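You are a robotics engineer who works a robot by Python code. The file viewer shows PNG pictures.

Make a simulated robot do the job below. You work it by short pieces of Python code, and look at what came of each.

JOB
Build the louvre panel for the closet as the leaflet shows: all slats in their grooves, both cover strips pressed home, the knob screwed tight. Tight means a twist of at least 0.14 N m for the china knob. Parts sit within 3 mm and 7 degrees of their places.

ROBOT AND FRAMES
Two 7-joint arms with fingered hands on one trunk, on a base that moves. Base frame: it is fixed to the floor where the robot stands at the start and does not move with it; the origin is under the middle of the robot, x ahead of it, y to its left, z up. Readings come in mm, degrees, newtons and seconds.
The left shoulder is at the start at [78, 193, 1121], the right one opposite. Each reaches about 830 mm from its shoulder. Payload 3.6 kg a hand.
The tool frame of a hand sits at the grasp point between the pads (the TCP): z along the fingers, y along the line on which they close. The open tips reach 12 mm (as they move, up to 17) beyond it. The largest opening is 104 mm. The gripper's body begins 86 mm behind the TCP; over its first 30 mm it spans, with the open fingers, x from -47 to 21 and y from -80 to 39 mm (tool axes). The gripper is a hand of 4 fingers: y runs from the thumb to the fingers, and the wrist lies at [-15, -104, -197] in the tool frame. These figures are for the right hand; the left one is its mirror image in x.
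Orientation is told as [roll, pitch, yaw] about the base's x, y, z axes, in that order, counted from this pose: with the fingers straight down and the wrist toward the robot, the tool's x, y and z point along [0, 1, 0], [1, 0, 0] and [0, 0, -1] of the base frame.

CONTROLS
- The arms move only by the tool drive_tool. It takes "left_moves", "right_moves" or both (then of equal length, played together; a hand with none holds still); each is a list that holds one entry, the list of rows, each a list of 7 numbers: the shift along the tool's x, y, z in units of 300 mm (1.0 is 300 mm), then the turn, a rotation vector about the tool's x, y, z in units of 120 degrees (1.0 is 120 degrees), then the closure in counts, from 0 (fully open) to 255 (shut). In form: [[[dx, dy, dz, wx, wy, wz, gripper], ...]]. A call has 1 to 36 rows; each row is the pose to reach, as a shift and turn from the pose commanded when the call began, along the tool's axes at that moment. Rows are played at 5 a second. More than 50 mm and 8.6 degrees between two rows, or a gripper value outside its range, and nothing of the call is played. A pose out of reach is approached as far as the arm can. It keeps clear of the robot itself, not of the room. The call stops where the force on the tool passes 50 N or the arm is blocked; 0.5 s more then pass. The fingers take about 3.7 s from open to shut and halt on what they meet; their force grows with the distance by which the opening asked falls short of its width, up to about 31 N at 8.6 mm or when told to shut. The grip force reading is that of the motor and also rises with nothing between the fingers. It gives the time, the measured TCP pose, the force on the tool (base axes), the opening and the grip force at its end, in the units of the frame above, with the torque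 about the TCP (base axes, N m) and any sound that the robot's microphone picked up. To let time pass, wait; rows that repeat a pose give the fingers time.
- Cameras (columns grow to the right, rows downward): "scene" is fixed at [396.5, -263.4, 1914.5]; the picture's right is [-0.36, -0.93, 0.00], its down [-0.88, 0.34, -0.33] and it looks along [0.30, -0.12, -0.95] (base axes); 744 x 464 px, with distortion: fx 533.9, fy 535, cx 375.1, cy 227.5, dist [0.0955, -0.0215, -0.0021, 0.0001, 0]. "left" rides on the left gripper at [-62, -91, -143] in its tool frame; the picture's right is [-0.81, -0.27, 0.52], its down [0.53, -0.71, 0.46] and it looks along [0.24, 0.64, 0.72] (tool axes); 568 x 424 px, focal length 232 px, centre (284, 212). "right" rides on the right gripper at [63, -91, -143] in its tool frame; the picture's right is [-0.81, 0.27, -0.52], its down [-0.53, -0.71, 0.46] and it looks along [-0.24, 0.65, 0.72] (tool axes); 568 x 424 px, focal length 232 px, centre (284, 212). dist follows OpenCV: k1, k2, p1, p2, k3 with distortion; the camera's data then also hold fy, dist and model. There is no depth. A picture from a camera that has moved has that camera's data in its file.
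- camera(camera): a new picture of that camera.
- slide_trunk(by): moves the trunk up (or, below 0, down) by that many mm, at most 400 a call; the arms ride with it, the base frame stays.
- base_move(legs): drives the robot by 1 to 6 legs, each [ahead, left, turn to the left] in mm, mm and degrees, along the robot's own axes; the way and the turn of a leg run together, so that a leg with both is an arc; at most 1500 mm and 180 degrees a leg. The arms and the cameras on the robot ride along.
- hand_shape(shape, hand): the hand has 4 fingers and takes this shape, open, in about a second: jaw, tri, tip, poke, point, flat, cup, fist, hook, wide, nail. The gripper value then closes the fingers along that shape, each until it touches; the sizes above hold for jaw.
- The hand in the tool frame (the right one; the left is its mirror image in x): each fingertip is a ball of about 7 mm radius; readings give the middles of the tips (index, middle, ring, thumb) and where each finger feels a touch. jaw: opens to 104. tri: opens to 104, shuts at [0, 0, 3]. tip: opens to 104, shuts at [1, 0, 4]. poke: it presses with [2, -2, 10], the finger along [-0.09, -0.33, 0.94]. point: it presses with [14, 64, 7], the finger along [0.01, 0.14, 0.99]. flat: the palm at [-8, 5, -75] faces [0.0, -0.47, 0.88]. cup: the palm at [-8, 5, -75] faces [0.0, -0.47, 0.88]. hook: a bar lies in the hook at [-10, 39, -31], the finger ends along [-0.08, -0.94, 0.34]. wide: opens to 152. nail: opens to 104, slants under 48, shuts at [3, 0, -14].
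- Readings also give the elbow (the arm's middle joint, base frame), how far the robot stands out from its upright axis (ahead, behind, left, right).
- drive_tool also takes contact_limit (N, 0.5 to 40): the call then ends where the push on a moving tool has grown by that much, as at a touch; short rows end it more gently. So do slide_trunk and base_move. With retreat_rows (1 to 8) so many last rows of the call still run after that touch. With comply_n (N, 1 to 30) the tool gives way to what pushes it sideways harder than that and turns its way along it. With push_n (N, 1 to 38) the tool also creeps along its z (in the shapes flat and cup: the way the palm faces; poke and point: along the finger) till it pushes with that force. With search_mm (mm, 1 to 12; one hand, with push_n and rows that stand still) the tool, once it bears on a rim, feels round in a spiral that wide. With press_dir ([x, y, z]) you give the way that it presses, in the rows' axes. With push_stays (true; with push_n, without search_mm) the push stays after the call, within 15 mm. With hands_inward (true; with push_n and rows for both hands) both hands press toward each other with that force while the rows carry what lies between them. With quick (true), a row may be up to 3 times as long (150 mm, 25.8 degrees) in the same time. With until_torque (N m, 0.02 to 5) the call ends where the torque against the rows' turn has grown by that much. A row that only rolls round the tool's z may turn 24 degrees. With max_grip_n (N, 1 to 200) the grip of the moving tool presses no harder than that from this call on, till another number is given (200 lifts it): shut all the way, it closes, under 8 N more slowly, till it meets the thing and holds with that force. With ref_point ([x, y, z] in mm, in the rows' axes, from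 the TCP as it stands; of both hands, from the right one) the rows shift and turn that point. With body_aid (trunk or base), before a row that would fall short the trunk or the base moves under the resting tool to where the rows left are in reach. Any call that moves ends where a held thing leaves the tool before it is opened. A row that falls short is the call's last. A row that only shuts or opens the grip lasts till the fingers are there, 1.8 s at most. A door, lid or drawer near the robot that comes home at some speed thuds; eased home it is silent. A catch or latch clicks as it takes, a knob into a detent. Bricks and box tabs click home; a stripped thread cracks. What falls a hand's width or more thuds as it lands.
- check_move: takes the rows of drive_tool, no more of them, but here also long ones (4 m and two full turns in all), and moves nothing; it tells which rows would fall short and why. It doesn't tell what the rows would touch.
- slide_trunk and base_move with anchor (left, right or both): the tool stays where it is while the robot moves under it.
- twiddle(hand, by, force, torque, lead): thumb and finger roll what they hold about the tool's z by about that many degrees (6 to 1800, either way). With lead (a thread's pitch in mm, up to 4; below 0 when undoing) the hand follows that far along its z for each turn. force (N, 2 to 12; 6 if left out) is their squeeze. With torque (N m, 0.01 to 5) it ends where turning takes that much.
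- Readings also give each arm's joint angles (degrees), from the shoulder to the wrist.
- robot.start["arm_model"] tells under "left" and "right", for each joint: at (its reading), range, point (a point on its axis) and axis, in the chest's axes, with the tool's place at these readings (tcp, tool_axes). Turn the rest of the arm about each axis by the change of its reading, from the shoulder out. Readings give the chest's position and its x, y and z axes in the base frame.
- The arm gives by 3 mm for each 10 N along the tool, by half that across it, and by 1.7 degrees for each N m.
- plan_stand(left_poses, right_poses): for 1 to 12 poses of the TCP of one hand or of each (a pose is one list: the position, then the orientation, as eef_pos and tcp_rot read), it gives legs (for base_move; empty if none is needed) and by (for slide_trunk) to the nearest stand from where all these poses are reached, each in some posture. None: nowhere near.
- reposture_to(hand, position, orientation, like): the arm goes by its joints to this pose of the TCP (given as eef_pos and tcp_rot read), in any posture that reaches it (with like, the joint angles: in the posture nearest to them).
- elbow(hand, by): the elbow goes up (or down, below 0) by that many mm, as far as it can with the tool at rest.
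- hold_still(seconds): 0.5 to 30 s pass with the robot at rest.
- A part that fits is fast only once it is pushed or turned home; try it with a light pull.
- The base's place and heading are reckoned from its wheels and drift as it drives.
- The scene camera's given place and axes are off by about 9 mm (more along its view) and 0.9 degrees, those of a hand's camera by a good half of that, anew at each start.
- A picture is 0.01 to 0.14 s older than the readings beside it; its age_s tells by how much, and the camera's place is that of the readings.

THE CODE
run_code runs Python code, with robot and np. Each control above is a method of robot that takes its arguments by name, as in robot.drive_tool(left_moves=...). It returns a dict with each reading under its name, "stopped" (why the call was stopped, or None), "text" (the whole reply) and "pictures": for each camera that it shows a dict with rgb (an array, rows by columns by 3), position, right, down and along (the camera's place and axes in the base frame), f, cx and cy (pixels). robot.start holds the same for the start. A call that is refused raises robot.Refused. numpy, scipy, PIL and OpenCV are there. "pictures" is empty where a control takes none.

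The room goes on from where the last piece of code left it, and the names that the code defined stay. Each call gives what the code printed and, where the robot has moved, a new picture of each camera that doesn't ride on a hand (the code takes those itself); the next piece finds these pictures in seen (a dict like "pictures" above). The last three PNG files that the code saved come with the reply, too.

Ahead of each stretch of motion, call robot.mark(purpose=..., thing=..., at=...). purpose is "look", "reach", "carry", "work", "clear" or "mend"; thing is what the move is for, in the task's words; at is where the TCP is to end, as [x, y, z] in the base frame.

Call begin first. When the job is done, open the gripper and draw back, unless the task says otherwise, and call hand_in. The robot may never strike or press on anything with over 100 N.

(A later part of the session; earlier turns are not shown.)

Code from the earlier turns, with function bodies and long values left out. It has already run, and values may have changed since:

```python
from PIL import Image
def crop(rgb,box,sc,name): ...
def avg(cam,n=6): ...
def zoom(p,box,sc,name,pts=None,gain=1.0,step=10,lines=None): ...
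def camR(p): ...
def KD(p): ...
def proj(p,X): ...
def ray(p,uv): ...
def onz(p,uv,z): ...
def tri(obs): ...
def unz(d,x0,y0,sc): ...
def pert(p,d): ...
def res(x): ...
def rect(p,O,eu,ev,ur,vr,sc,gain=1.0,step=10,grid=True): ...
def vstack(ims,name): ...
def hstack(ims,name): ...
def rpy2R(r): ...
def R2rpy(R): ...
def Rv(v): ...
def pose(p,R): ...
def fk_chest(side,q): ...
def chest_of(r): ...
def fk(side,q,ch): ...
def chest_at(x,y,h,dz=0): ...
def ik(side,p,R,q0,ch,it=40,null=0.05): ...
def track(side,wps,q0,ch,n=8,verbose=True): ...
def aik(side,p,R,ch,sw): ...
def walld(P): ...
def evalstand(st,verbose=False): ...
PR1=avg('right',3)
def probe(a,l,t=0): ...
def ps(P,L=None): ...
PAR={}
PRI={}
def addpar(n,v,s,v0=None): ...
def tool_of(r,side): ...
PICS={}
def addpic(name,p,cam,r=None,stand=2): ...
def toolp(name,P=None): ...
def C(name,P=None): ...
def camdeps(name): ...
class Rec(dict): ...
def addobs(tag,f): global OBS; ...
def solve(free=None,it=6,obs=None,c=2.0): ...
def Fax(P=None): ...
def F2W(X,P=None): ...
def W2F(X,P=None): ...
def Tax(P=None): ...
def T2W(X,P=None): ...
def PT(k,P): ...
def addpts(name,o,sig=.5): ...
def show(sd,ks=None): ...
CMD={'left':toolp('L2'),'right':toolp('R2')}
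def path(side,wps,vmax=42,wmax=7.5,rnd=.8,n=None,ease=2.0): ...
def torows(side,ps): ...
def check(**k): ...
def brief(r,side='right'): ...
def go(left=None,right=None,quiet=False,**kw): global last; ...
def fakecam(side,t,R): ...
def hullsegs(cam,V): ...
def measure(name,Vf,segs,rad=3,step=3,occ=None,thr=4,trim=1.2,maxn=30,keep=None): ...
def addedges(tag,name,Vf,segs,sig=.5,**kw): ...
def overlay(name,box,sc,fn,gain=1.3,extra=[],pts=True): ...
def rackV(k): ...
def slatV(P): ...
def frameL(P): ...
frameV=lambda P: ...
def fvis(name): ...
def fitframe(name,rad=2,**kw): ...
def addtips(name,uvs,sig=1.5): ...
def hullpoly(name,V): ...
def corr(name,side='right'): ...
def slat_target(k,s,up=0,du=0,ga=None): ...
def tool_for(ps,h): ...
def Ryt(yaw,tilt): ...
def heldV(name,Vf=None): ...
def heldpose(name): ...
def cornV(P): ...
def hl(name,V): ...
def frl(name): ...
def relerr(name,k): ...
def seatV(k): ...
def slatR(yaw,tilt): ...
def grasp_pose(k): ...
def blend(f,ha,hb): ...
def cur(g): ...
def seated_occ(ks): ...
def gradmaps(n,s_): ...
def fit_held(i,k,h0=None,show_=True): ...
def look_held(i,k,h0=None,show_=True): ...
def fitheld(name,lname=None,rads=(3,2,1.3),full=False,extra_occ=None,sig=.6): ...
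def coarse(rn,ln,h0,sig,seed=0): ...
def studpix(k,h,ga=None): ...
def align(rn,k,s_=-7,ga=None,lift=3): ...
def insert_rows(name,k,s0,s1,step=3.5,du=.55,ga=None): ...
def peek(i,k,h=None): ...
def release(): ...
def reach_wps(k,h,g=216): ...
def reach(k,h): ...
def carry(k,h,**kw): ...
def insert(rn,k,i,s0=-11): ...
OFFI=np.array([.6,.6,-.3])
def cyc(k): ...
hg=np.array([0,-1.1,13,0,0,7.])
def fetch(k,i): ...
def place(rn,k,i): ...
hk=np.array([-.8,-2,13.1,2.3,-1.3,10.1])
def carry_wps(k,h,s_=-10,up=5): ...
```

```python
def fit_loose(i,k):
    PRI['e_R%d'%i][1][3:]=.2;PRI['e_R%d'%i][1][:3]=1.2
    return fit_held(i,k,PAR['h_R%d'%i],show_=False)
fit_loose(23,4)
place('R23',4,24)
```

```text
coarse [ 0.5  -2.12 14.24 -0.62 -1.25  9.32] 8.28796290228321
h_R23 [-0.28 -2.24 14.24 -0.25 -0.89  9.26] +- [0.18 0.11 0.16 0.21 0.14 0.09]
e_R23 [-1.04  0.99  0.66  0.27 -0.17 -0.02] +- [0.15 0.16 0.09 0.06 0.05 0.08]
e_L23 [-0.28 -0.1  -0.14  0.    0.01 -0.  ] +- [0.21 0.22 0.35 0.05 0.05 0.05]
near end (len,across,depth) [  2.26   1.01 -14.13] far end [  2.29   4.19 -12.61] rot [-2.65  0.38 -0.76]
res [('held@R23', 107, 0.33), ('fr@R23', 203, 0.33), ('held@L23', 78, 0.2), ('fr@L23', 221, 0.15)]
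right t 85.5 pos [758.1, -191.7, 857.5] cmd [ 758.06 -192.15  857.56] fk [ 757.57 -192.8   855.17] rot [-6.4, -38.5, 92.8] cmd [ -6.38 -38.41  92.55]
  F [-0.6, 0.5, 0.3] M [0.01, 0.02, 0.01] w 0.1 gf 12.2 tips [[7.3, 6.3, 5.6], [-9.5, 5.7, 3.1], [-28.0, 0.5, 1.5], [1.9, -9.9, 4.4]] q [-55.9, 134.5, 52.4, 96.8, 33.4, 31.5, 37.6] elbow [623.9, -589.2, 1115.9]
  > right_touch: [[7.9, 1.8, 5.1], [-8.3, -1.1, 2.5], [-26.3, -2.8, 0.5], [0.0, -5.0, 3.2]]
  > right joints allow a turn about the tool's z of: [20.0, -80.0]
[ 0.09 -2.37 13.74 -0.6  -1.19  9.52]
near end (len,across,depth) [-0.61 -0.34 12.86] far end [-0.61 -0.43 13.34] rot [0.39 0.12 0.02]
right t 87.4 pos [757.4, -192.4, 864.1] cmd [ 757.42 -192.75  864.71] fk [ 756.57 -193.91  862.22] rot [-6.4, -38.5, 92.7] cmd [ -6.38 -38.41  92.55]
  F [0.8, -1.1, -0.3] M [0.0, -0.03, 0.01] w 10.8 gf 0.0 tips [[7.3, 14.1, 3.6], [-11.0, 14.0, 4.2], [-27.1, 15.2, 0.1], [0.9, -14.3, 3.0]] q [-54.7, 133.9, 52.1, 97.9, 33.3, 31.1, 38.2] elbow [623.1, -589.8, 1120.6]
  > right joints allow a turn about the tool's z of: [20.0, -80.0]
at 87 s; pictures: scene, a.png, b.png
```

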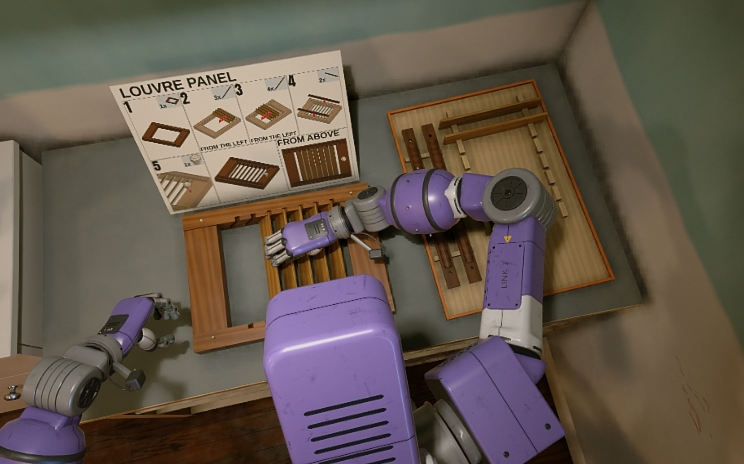

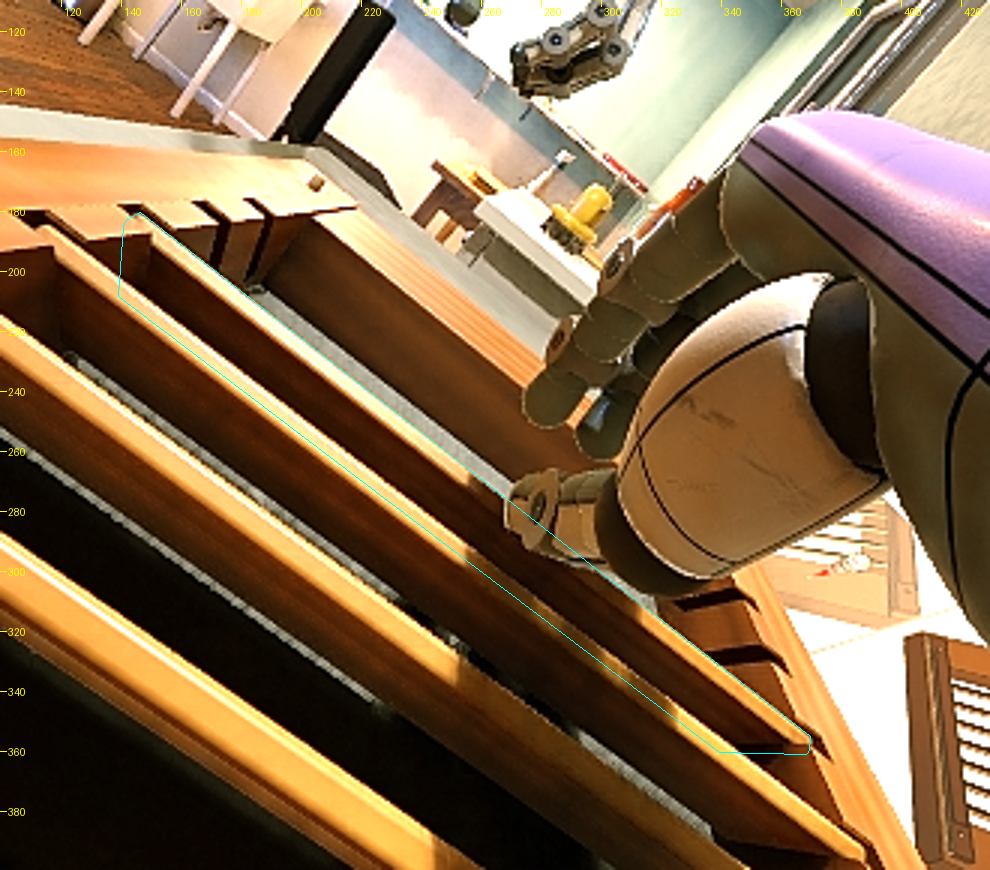

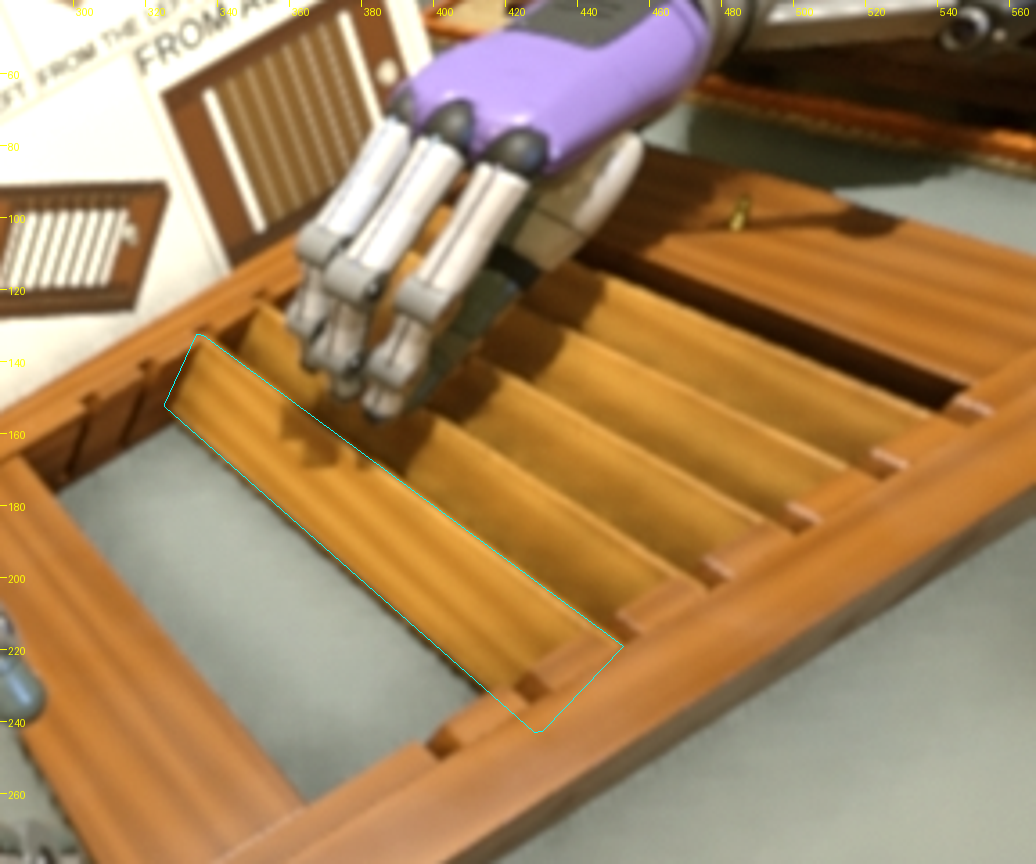

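```python
hk=np.array([-.6,-2.1,13.4,.8,-1.2,9.9]);OFFI=np.array([-.3,.6,0]);OFF=np.array([.9,.3,.2])
rn=fetch(5,26);fit_loose(26,5)
```

```text
20 every row is in reach
right t 91.7 pos [891.0, -739.9, 841.0] cmd [ 889.8  -740.13  839.62] fk [ 889.33 -741.33  837.87] rot [0.1, -0.2, 0.0] cmd [0.   0.   0.02]
  F [-0.2, -0.7, 0.2] M [-0.01, -0.03, 0.01] w 13.3 gf 0.0 tips [[6.3, 15.2, 4.1], [-11.1, 15.1, 3.6], [-26.5, 16.1, 0.1], [0.1, -15.6, 4.2]] q [-29.1, 133.7, -16.9, 60.5, 43.4, 26.3, 104.8] elbow [588.6, -619.0, 1200.4]
  > right joints allow a turn about the tool's z of: [30.0, -30.0]
right t 92.9 pos [891.2, -739.9, 841.1] cmd [ 889.8  -740.13  839.62] fk [ 889.31 -741.39  837.86] rot [0.1, -0.2, 0.1] cmd [0.   0.   0.02]
  F [0.1, 0.5, 0.0] M [0.0, 0.01, 0.05] w 0.0 gf 12.6 tips [[4.9, 7.2, 4.5], [-11.1, 5.5, 3.0], [-28.8, 2.1, 1.7], [-0.6, -10.2, 2.8]] q [-29.1, 133.7, -16.9, 60.5, 43.4, 26.3, 104.7] elbow [588.6, -619.0, 1200.4]
  > left_mean force: [-0.11, -0.13, -0.09]
  > right_mean force: [0.17, -0.15, 0.35]
  > right_touch: [[6.4, 1.8, 5.9], [-9.7, 0.1, 2.3], [-27.2, -2.3, 1.7], [0.0, -4.4, 3.0]]
  > right joints allow a turn about the tool's z of: [30.0, -30.0]
20 every row is in reach
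right t 97.3 pos [761.1, -173.4, 878.1] cmd [ 759.95 -174.35  878.99] fk [ 758.7  -174.56  876.17] rot [-7.4, -39.9, 93.5] cmd [ -7.18 -40.18  93.6 ]
  F [-0.1, -0.2, -0.2] M [-0.03, -0.02, -0.01] w 0.0 gf 12.3 tips [[4.9, 7.2, 4.5], [-11.2, 6.4, 4.0], [-27.9, 2.8, -0.4], [-0.6, -10.2, 2.8]] q [-55.1, 135.5, 54.6, 97.8, 34.4, 30.0, 38.1] elbow [627.7, -582.5, 1121.1]
  > right_touch: [[6.7, 2.6, 3.9], [-10.8, -0.3, 2.4], [-26.8, -1.7, 0.0], [0.6, -4.1, 2.5]]
  > right joints allow a turn about the tool's z of: [20.0, -70.0]
coarse [ 1.42 -1.69 13.17  0.1  -0.84  7.72] 8.32656279276343
h_R26 [ 0.14 -2.05 13.41  1.48 -0.92  7.59] +- [0.16 0.1  0.15 0.22 0.12 0.08]
e_R26 [-1.28  0.36  0.15  0.13 -0.04  0.06] +- [0.11 0.14 0.08 0.04 0.04 0.05]
e_L26 [-0.34 -0.18  0.01  0.01 -0.01  0.  ] +- [0.21 0.22 0.36 0.05 0.05 0.05]
near end (len,across,depth) [  1.1   -3.78 -14.2 ] far end [  1.3    6.04 -14.02] rot [ 0.81  0.03 -2.37]
res [('held@R26', 105, 0.42), ('fr@R26', 194, 0.39), ('held@L26', 76, 0.2), ('fr@L26', 189, 0.16)]
coarse [ 0.4  -2.3  13.15 -0.35 -0.97  7.56] 8.365833653244332
h_R26 [ 0.09 -2.07 13.39  1.47 -0.89  7.57] +- [0.18 0.11 0.16 0.22 0.13 0.09]
e_R26 [-1.36  0.33  0.13  0.27 -0.06  0.02] +- [0.15 0.16 0.09 0.06 0.06 0.08]
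e_L26 [-0.35 -0.2   0.02  0.01 -0.01  0.  ] +- [0.21 0.22 0.36 0.05 0.05 0.05]
near end (len,across,depth) [  1.12  -3.75 -14.23] far end [  1.32   6.05 -14.04] rot [ 0.66  0.03 -2.36]
res [('held@R26', 105, 0.43), ('fr@R26', 196, 0.34), ('held@L26', 76, 0.2), ('fr@L26', 189, 0.16)]
at 97 s; pictures: scene, a.png, b.png
```

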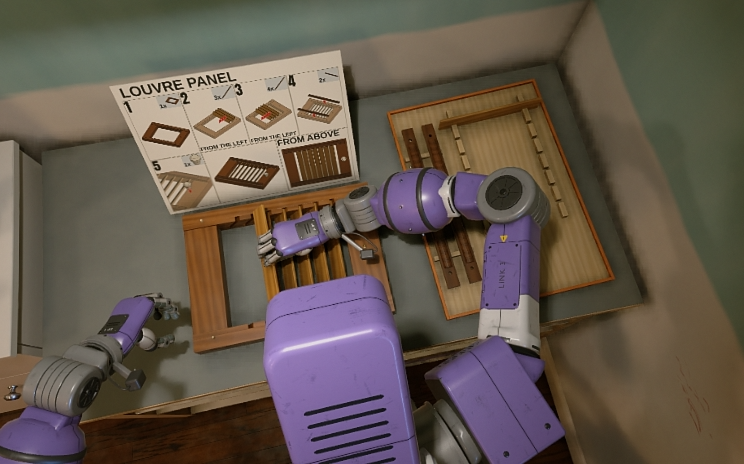

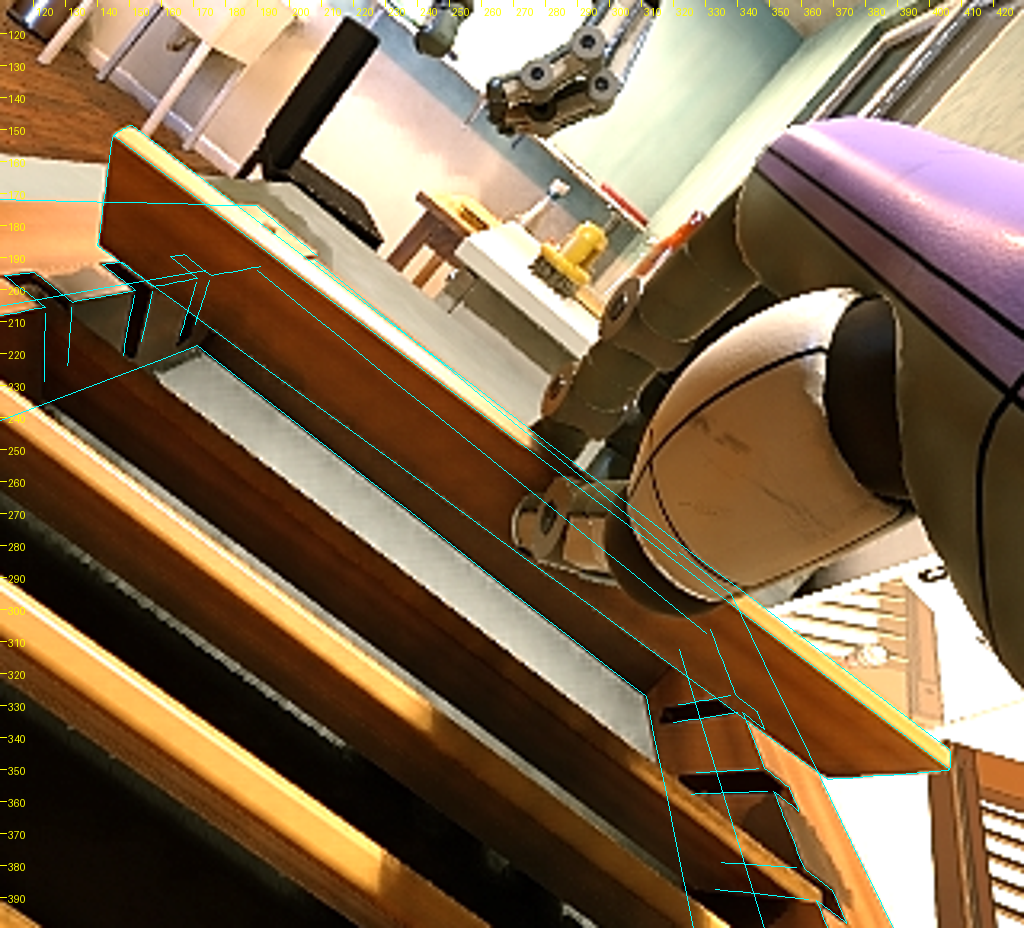

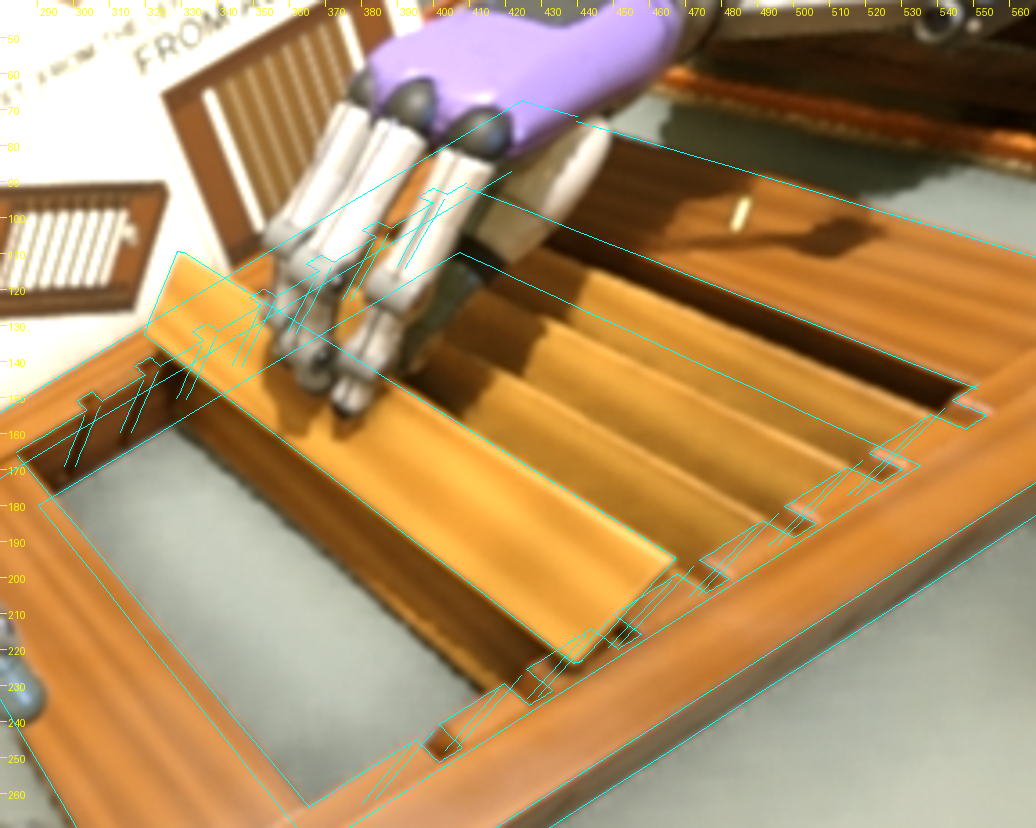

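```python
place('R26',5,27)
```

```text
right t 99.1 pos [765.3, -158.0, 856.4] cmd [ 763.82 -158.82  857.57] fk [ 762.63 -158.9   856.28] rot [-5.7, -40.3, 90.7] cmd [ -5.27 -40.43  90.52]
  F [-2.0, -0.6, 0.4] M [-0.04, -0.06, -0.04] w 0.0 gf 12.0 tips [[7.0, 7.4, 4.6], [-11.2, 6.4, 4.0], [-27.9, 2.8, -0.4], [0.7, -9.5, 3.0]] q [-60.2, 137.9, 57.7, 95.1, 37.2, 28.4, 35.3] elbow [634.0, -570.0, 1100.4]
  > right_touch: [[7.7, 3.0, 5.3], [-10.0, -0.5, 2.7], [-27.0, -2.2, 0.0], [0.0, -4.1, 2.8]]
  > right joints allow a turn about the tool's z of: [10.0, -50.0]
[ 0.47 -2.61 13.82  2.42 -0.63  7.54]
near end (len,across,depth) [-0.56 -1.28 11.94] far end [-0.56 -0.39 12.43] rot [ 1.58  0.11 -0.22]
right t 100.8 pos [764.8, -158.4, 864.9] cmd [ 763.27 -159.65  864.71] fk [ 763.84 -160.01  863.41] rot [-5.7, -40.5, 90.7] cmd [ -5.27 -40.43  90.52]
  F [-1.1, -0.2, -0.3] M [0.01, 0.02, 0.0] w 13.5 gf 0.1 tips [[6.2, 12.9, 4.2], [-10.6, 12.6, 4.6], [-27.8, 15.2, -0.7], [-0.2, -13.7, 3.4]] q [-59.0, 137.5, 57.4, 95.8, 37.2, 28.1, 36.0] elbow [631.2, -570.8, 1103.6]
  > right joints allow a turn about the tool's z of: [20.0, -50.0]
at 101 s; pictures: scene, a.png, b.png
```

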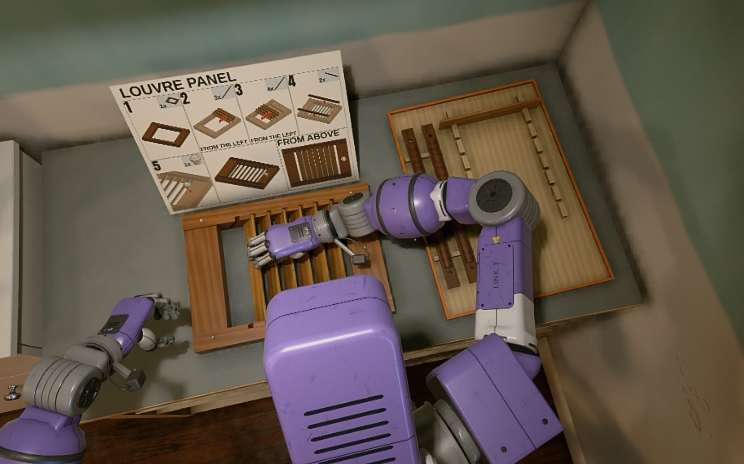

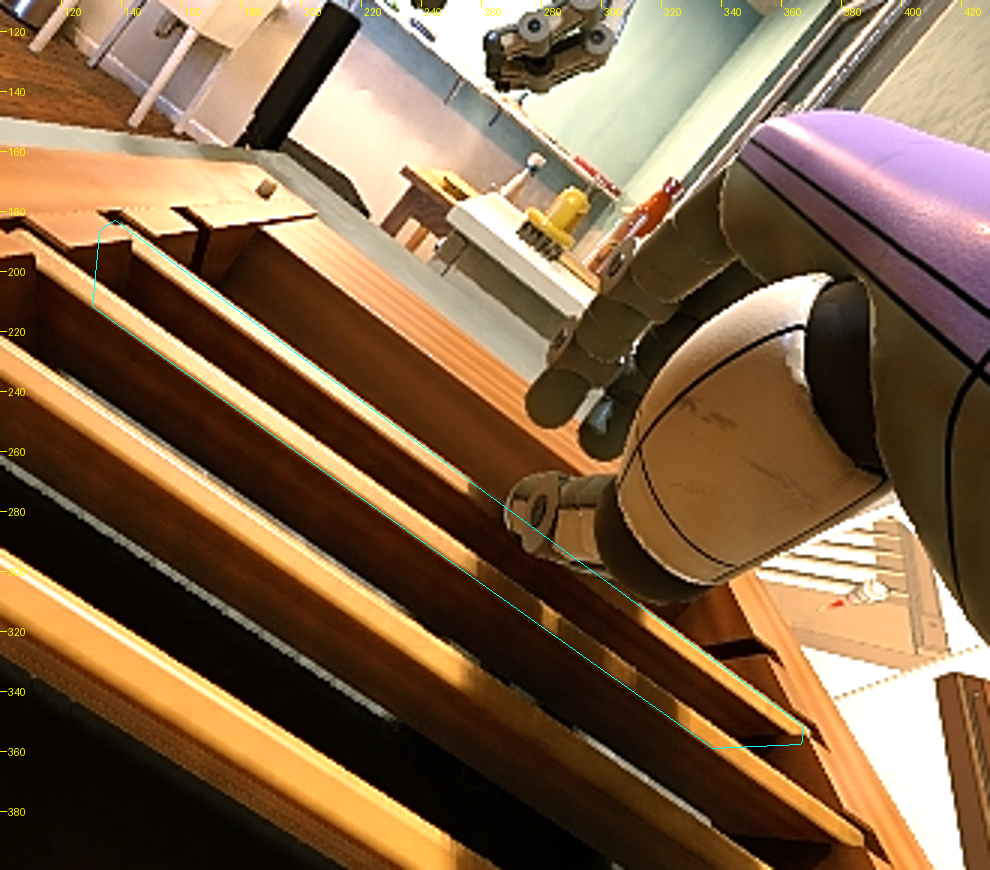

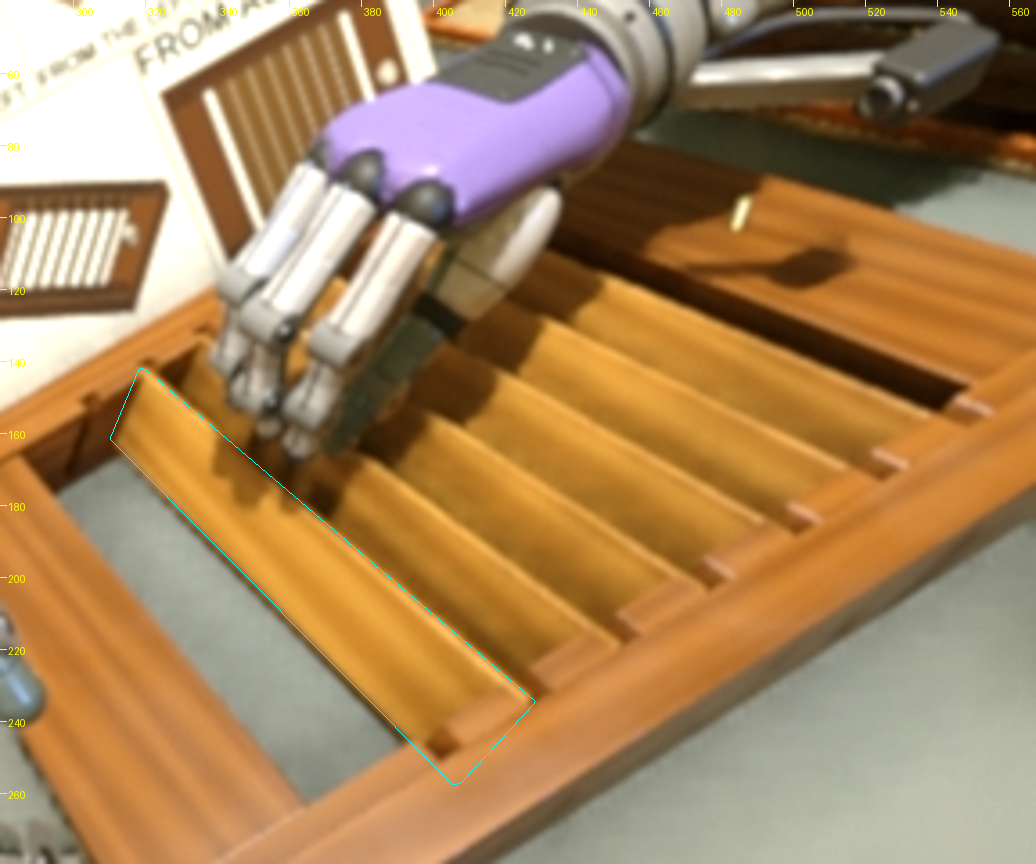

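```python
hk=np.array([-.4,-2.1,13.4,1.2,-1.1,9.2])
t=check(right=cyc(6));print(t.split('\n')[0])
if 'short' not in t:
    rn=fetch(6,29);fit_loose(29,6)
```

```text
every row is in reach
21 every row is in reach
right t 105.4 pos [930.3, -744.1, 840.0] cmd [ 929.5  -744.99  839.62] fk [ 929.27 -745.1   839.37] rot [0.4, 0.0, -0.1] cmd [0.   0.   0.02]
  F [0.3, -0.3, 0.0] M [-0.02, -0.01, 0.01] w 17.2 gf 0.0 tips [[6.7, 15.4, 3.8], [-11.1, 15.0, 3.8], [-26.9, 15.7, -0.5], [-0.4, -16.0, 3.2]] q [-43.0, 137.2, -15.6, 41.1, 44.2, 36.2, 115.7] elbow [612.5, -602.7, 1152.5]
  > right joints allow a turn about the tool's z of: [20.0, -10.0]
right t 106.8 pos [930.3, -744.1, 839.8] cmd [ 929.5  -744.99  839.62] fk [ 929.41 -745.51  839.41] rot [0.3, 0.0, 0.0] cmd [0.   0.   0.02]
  F [0.2, -0.4, -0.1] M [-0.01, -0.02, 0.04] w 3.0 gf 12.0 tips [[5.8, 7.3, 3.6], [-10.8, 6.2, 3.4], [-28.2, 3.9, 1.4], [-0.3, -8.5, 2.9]] q [-43.0, 137.2, -15.6, 41.1, 44.2, 36.1, 115.6] elbow [612.5, -602.7, 1152.5]
  > left_mean force: [0.17, 0.17, -0.23]
  > right_mean force: [0.05, -0.13, 0.19]
  > right_touch: [[5.7, 2.1, 3.7], [-10.2, 1.1, 3.4], [-26.8, -1.8, 0.8], [0.2, -3.9, 2.8]]
  > right joints allow a turn about the tool's z of: [20.0, -10.0]
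21 every row is in reach
right t 111.4 pos [765.6, -141.0, 879.1] cmd [ 765.69 -140.87  878.96] fk [ 764.73 -142.18  878.37] rot [-7.0, -40.7, 92.7] cmd [ -6.78 -40.66  92.76]
  F [-0.9, 0.5, -1.2] M [-0.01, -0.01, 0.0] w 2.3 gf 12.1 tips [[5.8, 7.3, 3.6], [-10.2, 6.2, 4.1], [-28.9, 3.0, -0.3], [-0.3, -8.5, 2.9]] q [-58.7, 139.2, 60.0, 95.4, 33.8, 26.7, 39.7] elbow [638.0, -564.1, 1108.4]
  > right_touch: [[7.2, 3.1, 4.4], [-10.2, -0.2, 2.8], [-26.7, -2.5, 0.2], [0.4, -3.7, 2.1]]
  > right joints allow a turn about the tool's z of: [10.0, -40.0]
coarse [ 0.66 -0.97 12.97 -0.2  -0.48  9.84] 7.592684372963909
h_R29 [-0.26 -1.68 13.05  1.77 -0.33  9.5 ] +- [0.19 0.12 0.17 0.23 0.13 0.09]
e_R29 [-0.37 -0.01 -0.08  0.02  0.02 -0.  ] +- [0.13 0.26 0.2  0.05 0.06 0.05]
e_L29 [-0.22 -0.48 -0.23  0.01 -0.01 -0.01] +- [0.21 0.23 0.37 0.05 0.05 0.05]
near end (len,across,depth) [  0.06   1.35 -17.23] far end [  0.08   0.   -15.  ] rot [0.63 0.54 0.32]
res [('held@R29', 102, 0.38), ('fr@R29', 95, 0.27), ('held@L29', 73, 0.43), ('fr@L29', 156, 0.16)]
coarse [ 0.68 -1.4  12.79  0.69 -0.29  9.73] 7.6283363066136145
h_R29 [-0.36 -1.74 12.97  1.75 -0.26  9.45] +- [0.21 0.13 0.19 0.23 0.15 0.11]
e_R29 [-0.4   0.1  -0.5   0.14  0.14 -0.07] +- [0.19 0.29 0.34 0.13 0.12 0.11]
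e_L29 [-0.19 -0.48 -0.28  0.01 -0.01 -0.01] +- [0.22 0.24 0.38 0.05 0.05 0.05]
near end (len,across,depth) [  0.06   1.35 -17.18] far end [  0.08  -0.34 -14.42] rot [0.52 0.67 0.4 ]
res [('held@R29', 102, 0.38), ('fr@R29', 95, 0.27), ('held@L29', 72, 0.39), ('fr@L29', 156, 0.16)]
at 111 s; pictures: scene, a.png, b.png
```

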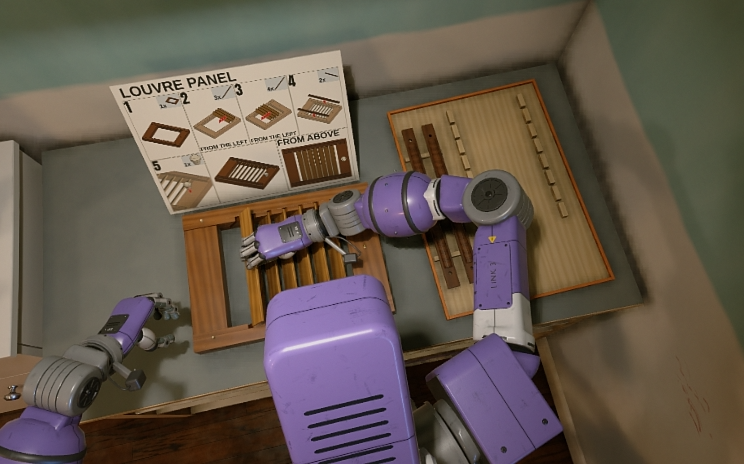

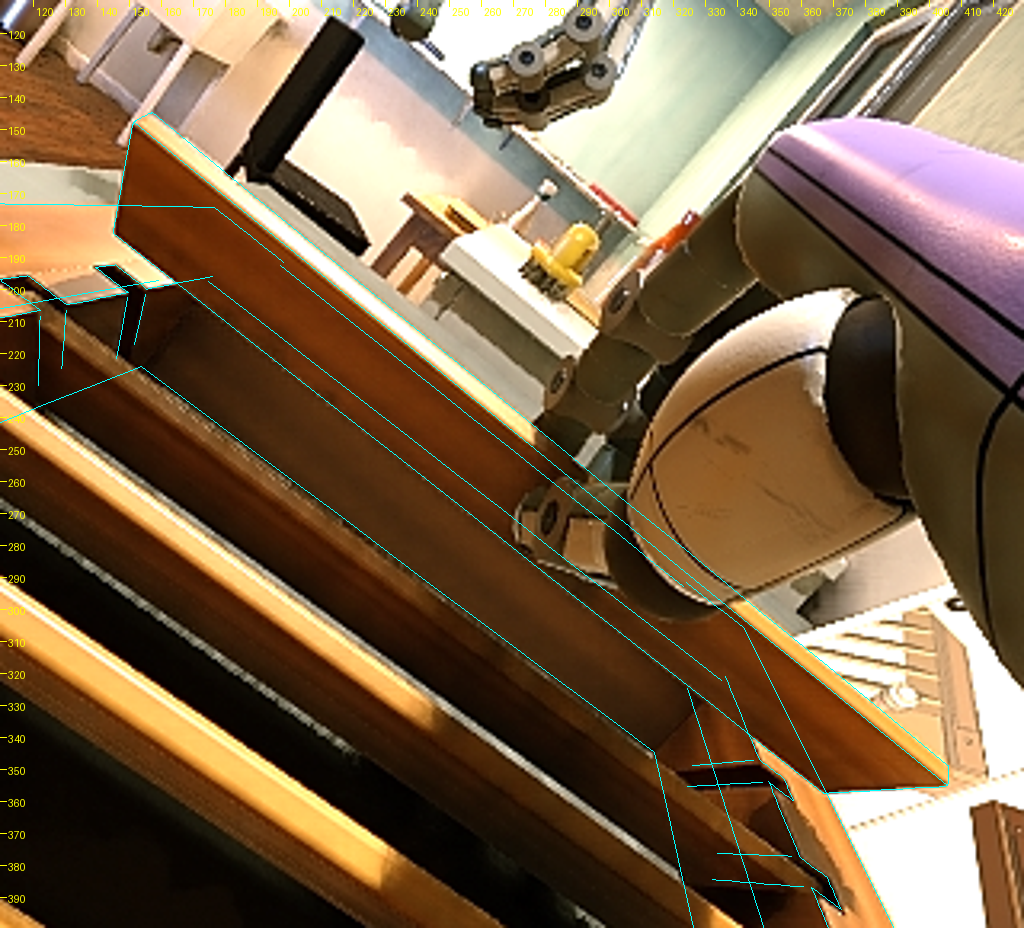

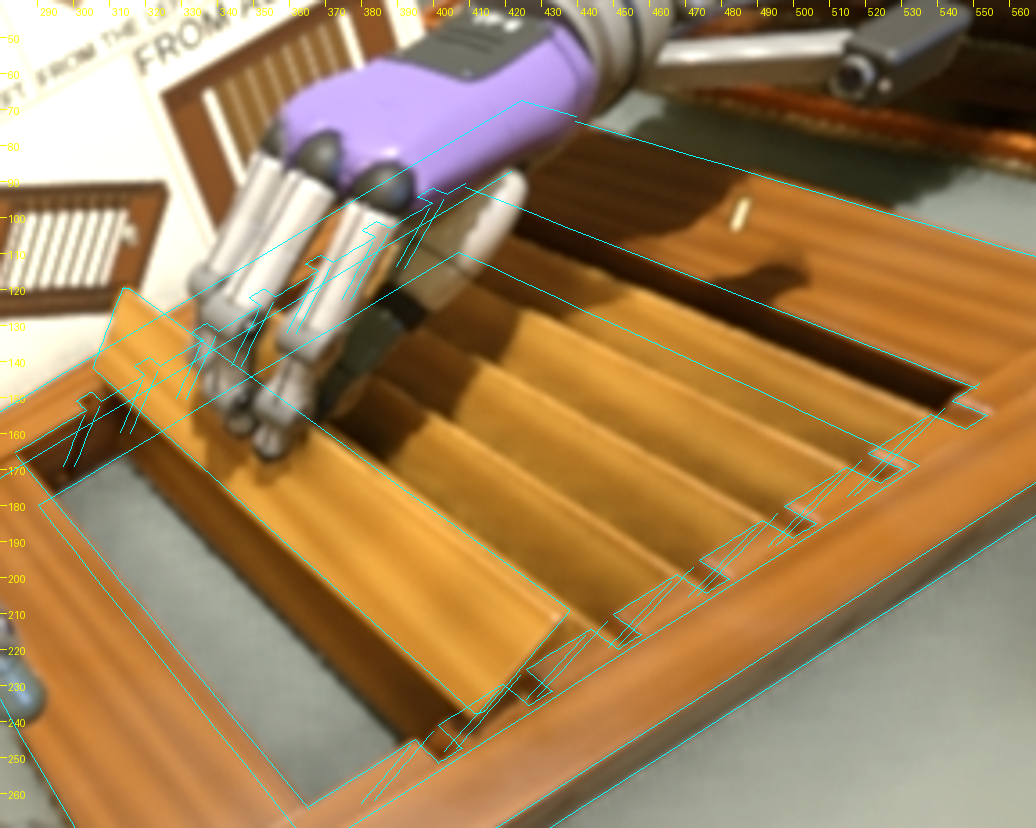

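```python
PRI['e_R29'][1][3:]=.08;PRI['e_R29'][1][:3]=.6;fit_held(29,6,PAR['h_R29'],show_=False)
t=check(right=insert_rows('R29',6,-11,13,ga=39.3));print(t.split('\n')[0])
if 'short' not in t: place('R29',6,30)
```

```text
coarse [ 0.66 -1.21 12.7   0.08 -0.23  9.66] 7.601966698200032
h_R29 [-0.26 -1.68 13.04  1.77 -0.33  9.5 ] +- [0.19 0.12 0.17 0.23 0.13 0.09]
e_R29 [-0.36 -0.02 -0.12  0.03  0.04 -0.01] +- [0.14 0.25 0.22 0.07 0.07 0.07]
e_L29 [-0.21 -0.48 -0.23  0.01 -0.01 -0.01] +- [0.22 0.23 0.37 0.05 0.05 0.05]
near end (len,across,depth) [  0.06   1.36 -17.23] far end [  0.07  -0.04 -14.95] rot [0.62 0.55 0.33]
res [('held@R29', 102, 0.39), ('fr@R29', 94, 0.27), ('held@L29', 73, 0.42), ('fr@L29', 156, 0.16)]
every row is in reach
right t 113.1 pos [770.0, -124.3, 856.6] cmd [ 768.27 -123.67  856.63] fk [ 767.51 -124.35  856.66] rot [-7.5, -40.3, 93.1] cmd [ -7.57 -40.44  93.18]
  F [0.4, -1.1, -1.3] M [-0.01, -0.04, 0.01] w 2.3 gf 11.7 tips [[7.9, 7.8, 4.5], [-10.2, 6.2, 4.1], [-28.9, 3.0, -0.3], [-0.3, -8.5, 2.9]] q [-62.8, 142.7, 61.9, 91.6, 34.6, 26.2, 37.0] elbow [644.8, -544.9, 1083.9]
  > right_touch: [[6.5, 3.4, 3.5], [-9.2, -0.2, 3.1], [-27.0, -1.4, -0.2], [0.1, -4.7, 3.1]]
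  > right joints allow a turn about the tool's z of: [10.0, -20.0]
[ 0.31 -2.03 13.07  4.12 -0.34  9.54]
near end (len,across,depth) [-0.34 -0.5  12.93] far end [-0.34 -0.58 12.77] rot [ 3.2  -0.04  0.02]
right t 114.7 pos [768.7, -124.7, 861.6] cmd [ 767.53 -124.53  863.75] fk [ 766.87 -125.39  863.17] rot [-7.5, -40.4, 93.1] cmd [ -7.57 -40.44  93.18]
  F [-0.4, 0.0, -0.1] M [-0.02, 0.0, -0.01] w 12.8 gf 0.1 tips [[6.3, 14.2, 3.8], [-11.4, 13.9, 3.7], [-27.9, 14.4, -0.2], [-0.9, -13.8, 3.7]] q [-61.8, 142.2, 61.7, 92.6, 34.7, 25.8, 37.5] elbow [644.2, -548.0, 1092.7]
  > right joints allow a turn about the tool's z of: [10.0, -30.0]
at 115 s; pictures: scene, a.png, b.png
```

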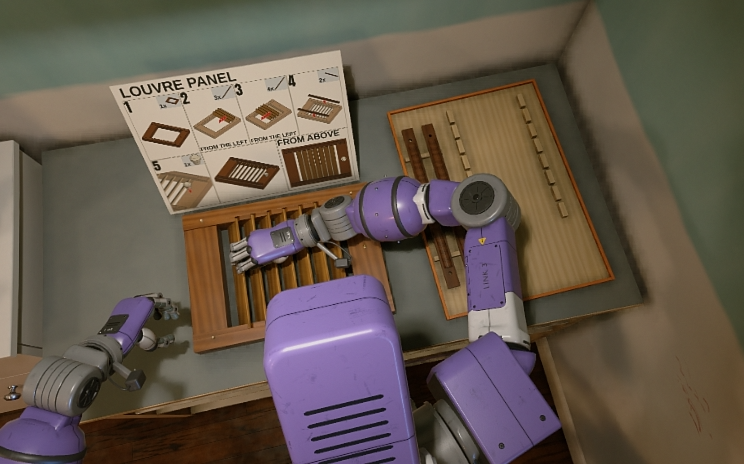

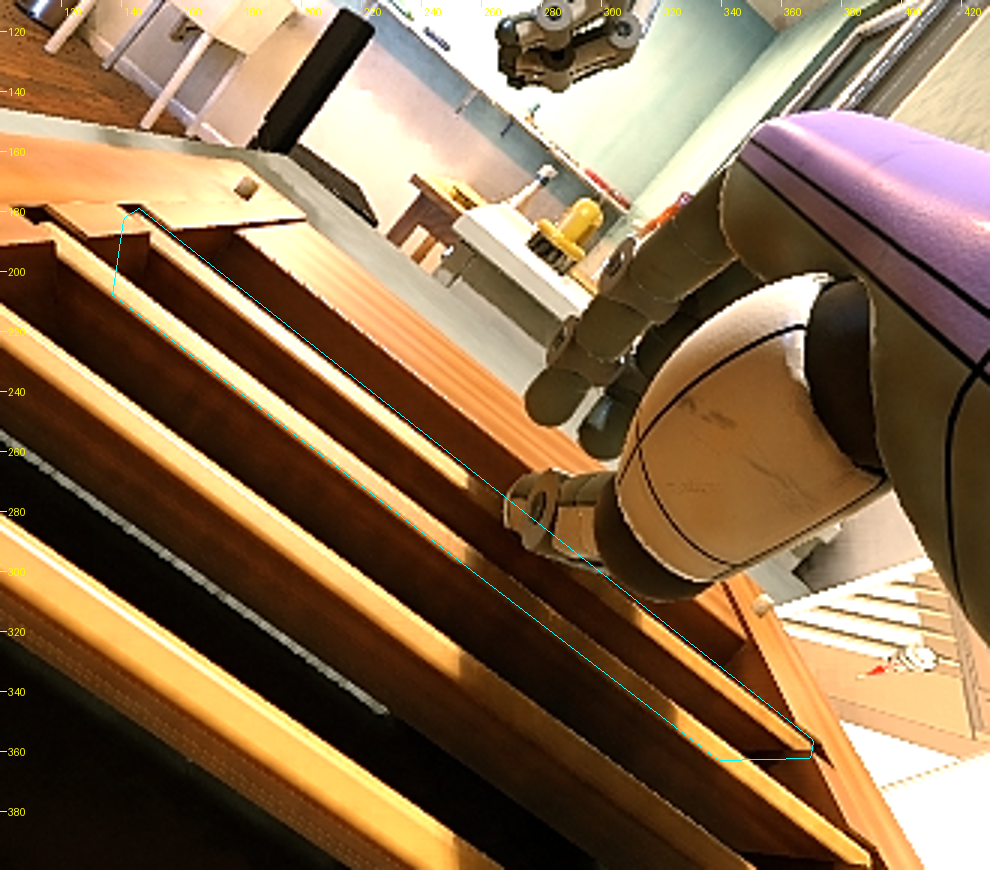

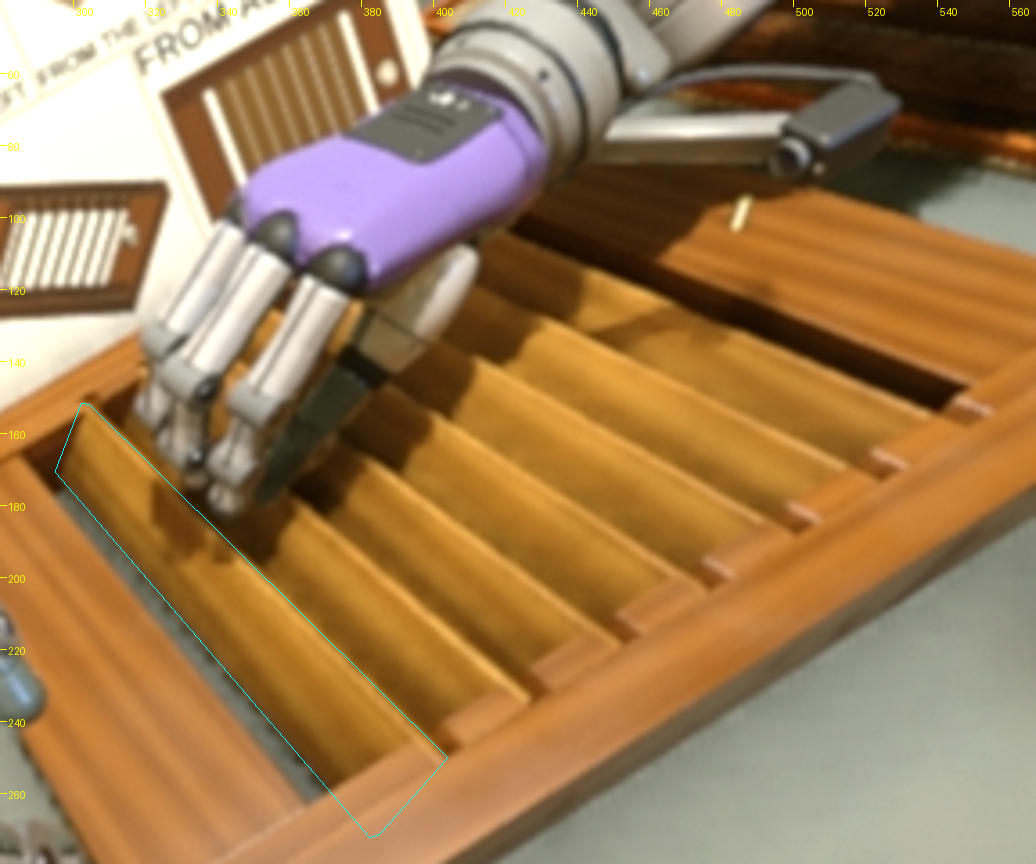

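```python
addpar('Cd',[385,26,8,160],[8,3,3,3])  # length,width,thick,hole
addpar('Cb',[296,18,6],[8,3,3])
for j in (1,2):
    a,b=PT('h%dF'%j,PAR),PT('h%dN'%j,PAR);d=a-b
    addpar('C%d'%j,[*(a+b)[:2]/2,np.degrees(np.arctan2(d[1],d[0]))],[10,10,3]);print(a,b,np.linalg.norm(d),PAR['C%d'%j])
addpar('Cz',[PAR['zt'][1]],10)
# strip frame like the tool: x along, y across, z down, origin at the middle of the flat top
def stripV(P):
    L,W,t,hx=P['Cd'];return np.array([[sx*L/2,sy*W/2,z] for z in (0,t) for sx,sy in ((1,1),(-1,1),(-1,-1),(1,-1))]+[[hx,0,0],[-hx,0,0]])
def beadV(P):
    L,W,h=P['Cb'];a=np.radians(np.arange(0,181,15));return np.array([[sx*L/2,W/2*np.cos(b),-h*np.sin(b)] for sx in (1,-1) for b in a])
def trayS(j,Vf=stripV):
    def f(P):
        c=P['C%d'%j];return np.array([c[0],c[1],P['Cz'][0]])+Vf(P)@rpy2R([0,0,c[2]+90]).T
    return f
TOPS=[(0,1),(1,2),(2,3),(3,0)]
def stl(n,j):
    V=trayS(j)(PAR);return hl(n,V[:8])+[proj(C(n),V[list(s_)]) for s_ in TOPS]+hl(n,trayS(j,beadV)(PAR))
zoom(PICS['R3']['p'],(0,30,260,320),4.5,'a.png',gain=1.8,lines=stl('R3',1))
zoom(PICS['R2']['p'],(95,255,205,365),9,'b.png',gain=1.3,lines=stl('R2',1))
hstack([Image.fromarray(PICS['R6']['p']['rgb'][155:190,90:125]).resize((560,560),Image.BICUBIC),Image.fromarray(PICS['R5']['p']['rgb'][207:242,54:89]).resize((560,560),Image.BICUBIC),Image.fromarray(np.clip(PR1['rgb'][215:285,232:302]*1.5,0,255).astype(np.uint8)).resize((560,560),Image.BICUBIC)],'c.png')
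```

```text
[ 933.41 -549.89  825.73] [ 615.39 -511.13  825.73] 320.3794716072048 [ 774.4  -530.51   -6.95]
[ 927.38 -596.91  825.73] [ 609.47 -557.89  825.73] 320.2980627494879 [ 768.42 -577.4    -7.  ]
at 115 s; pictures: a.png, b.png, c.png
```

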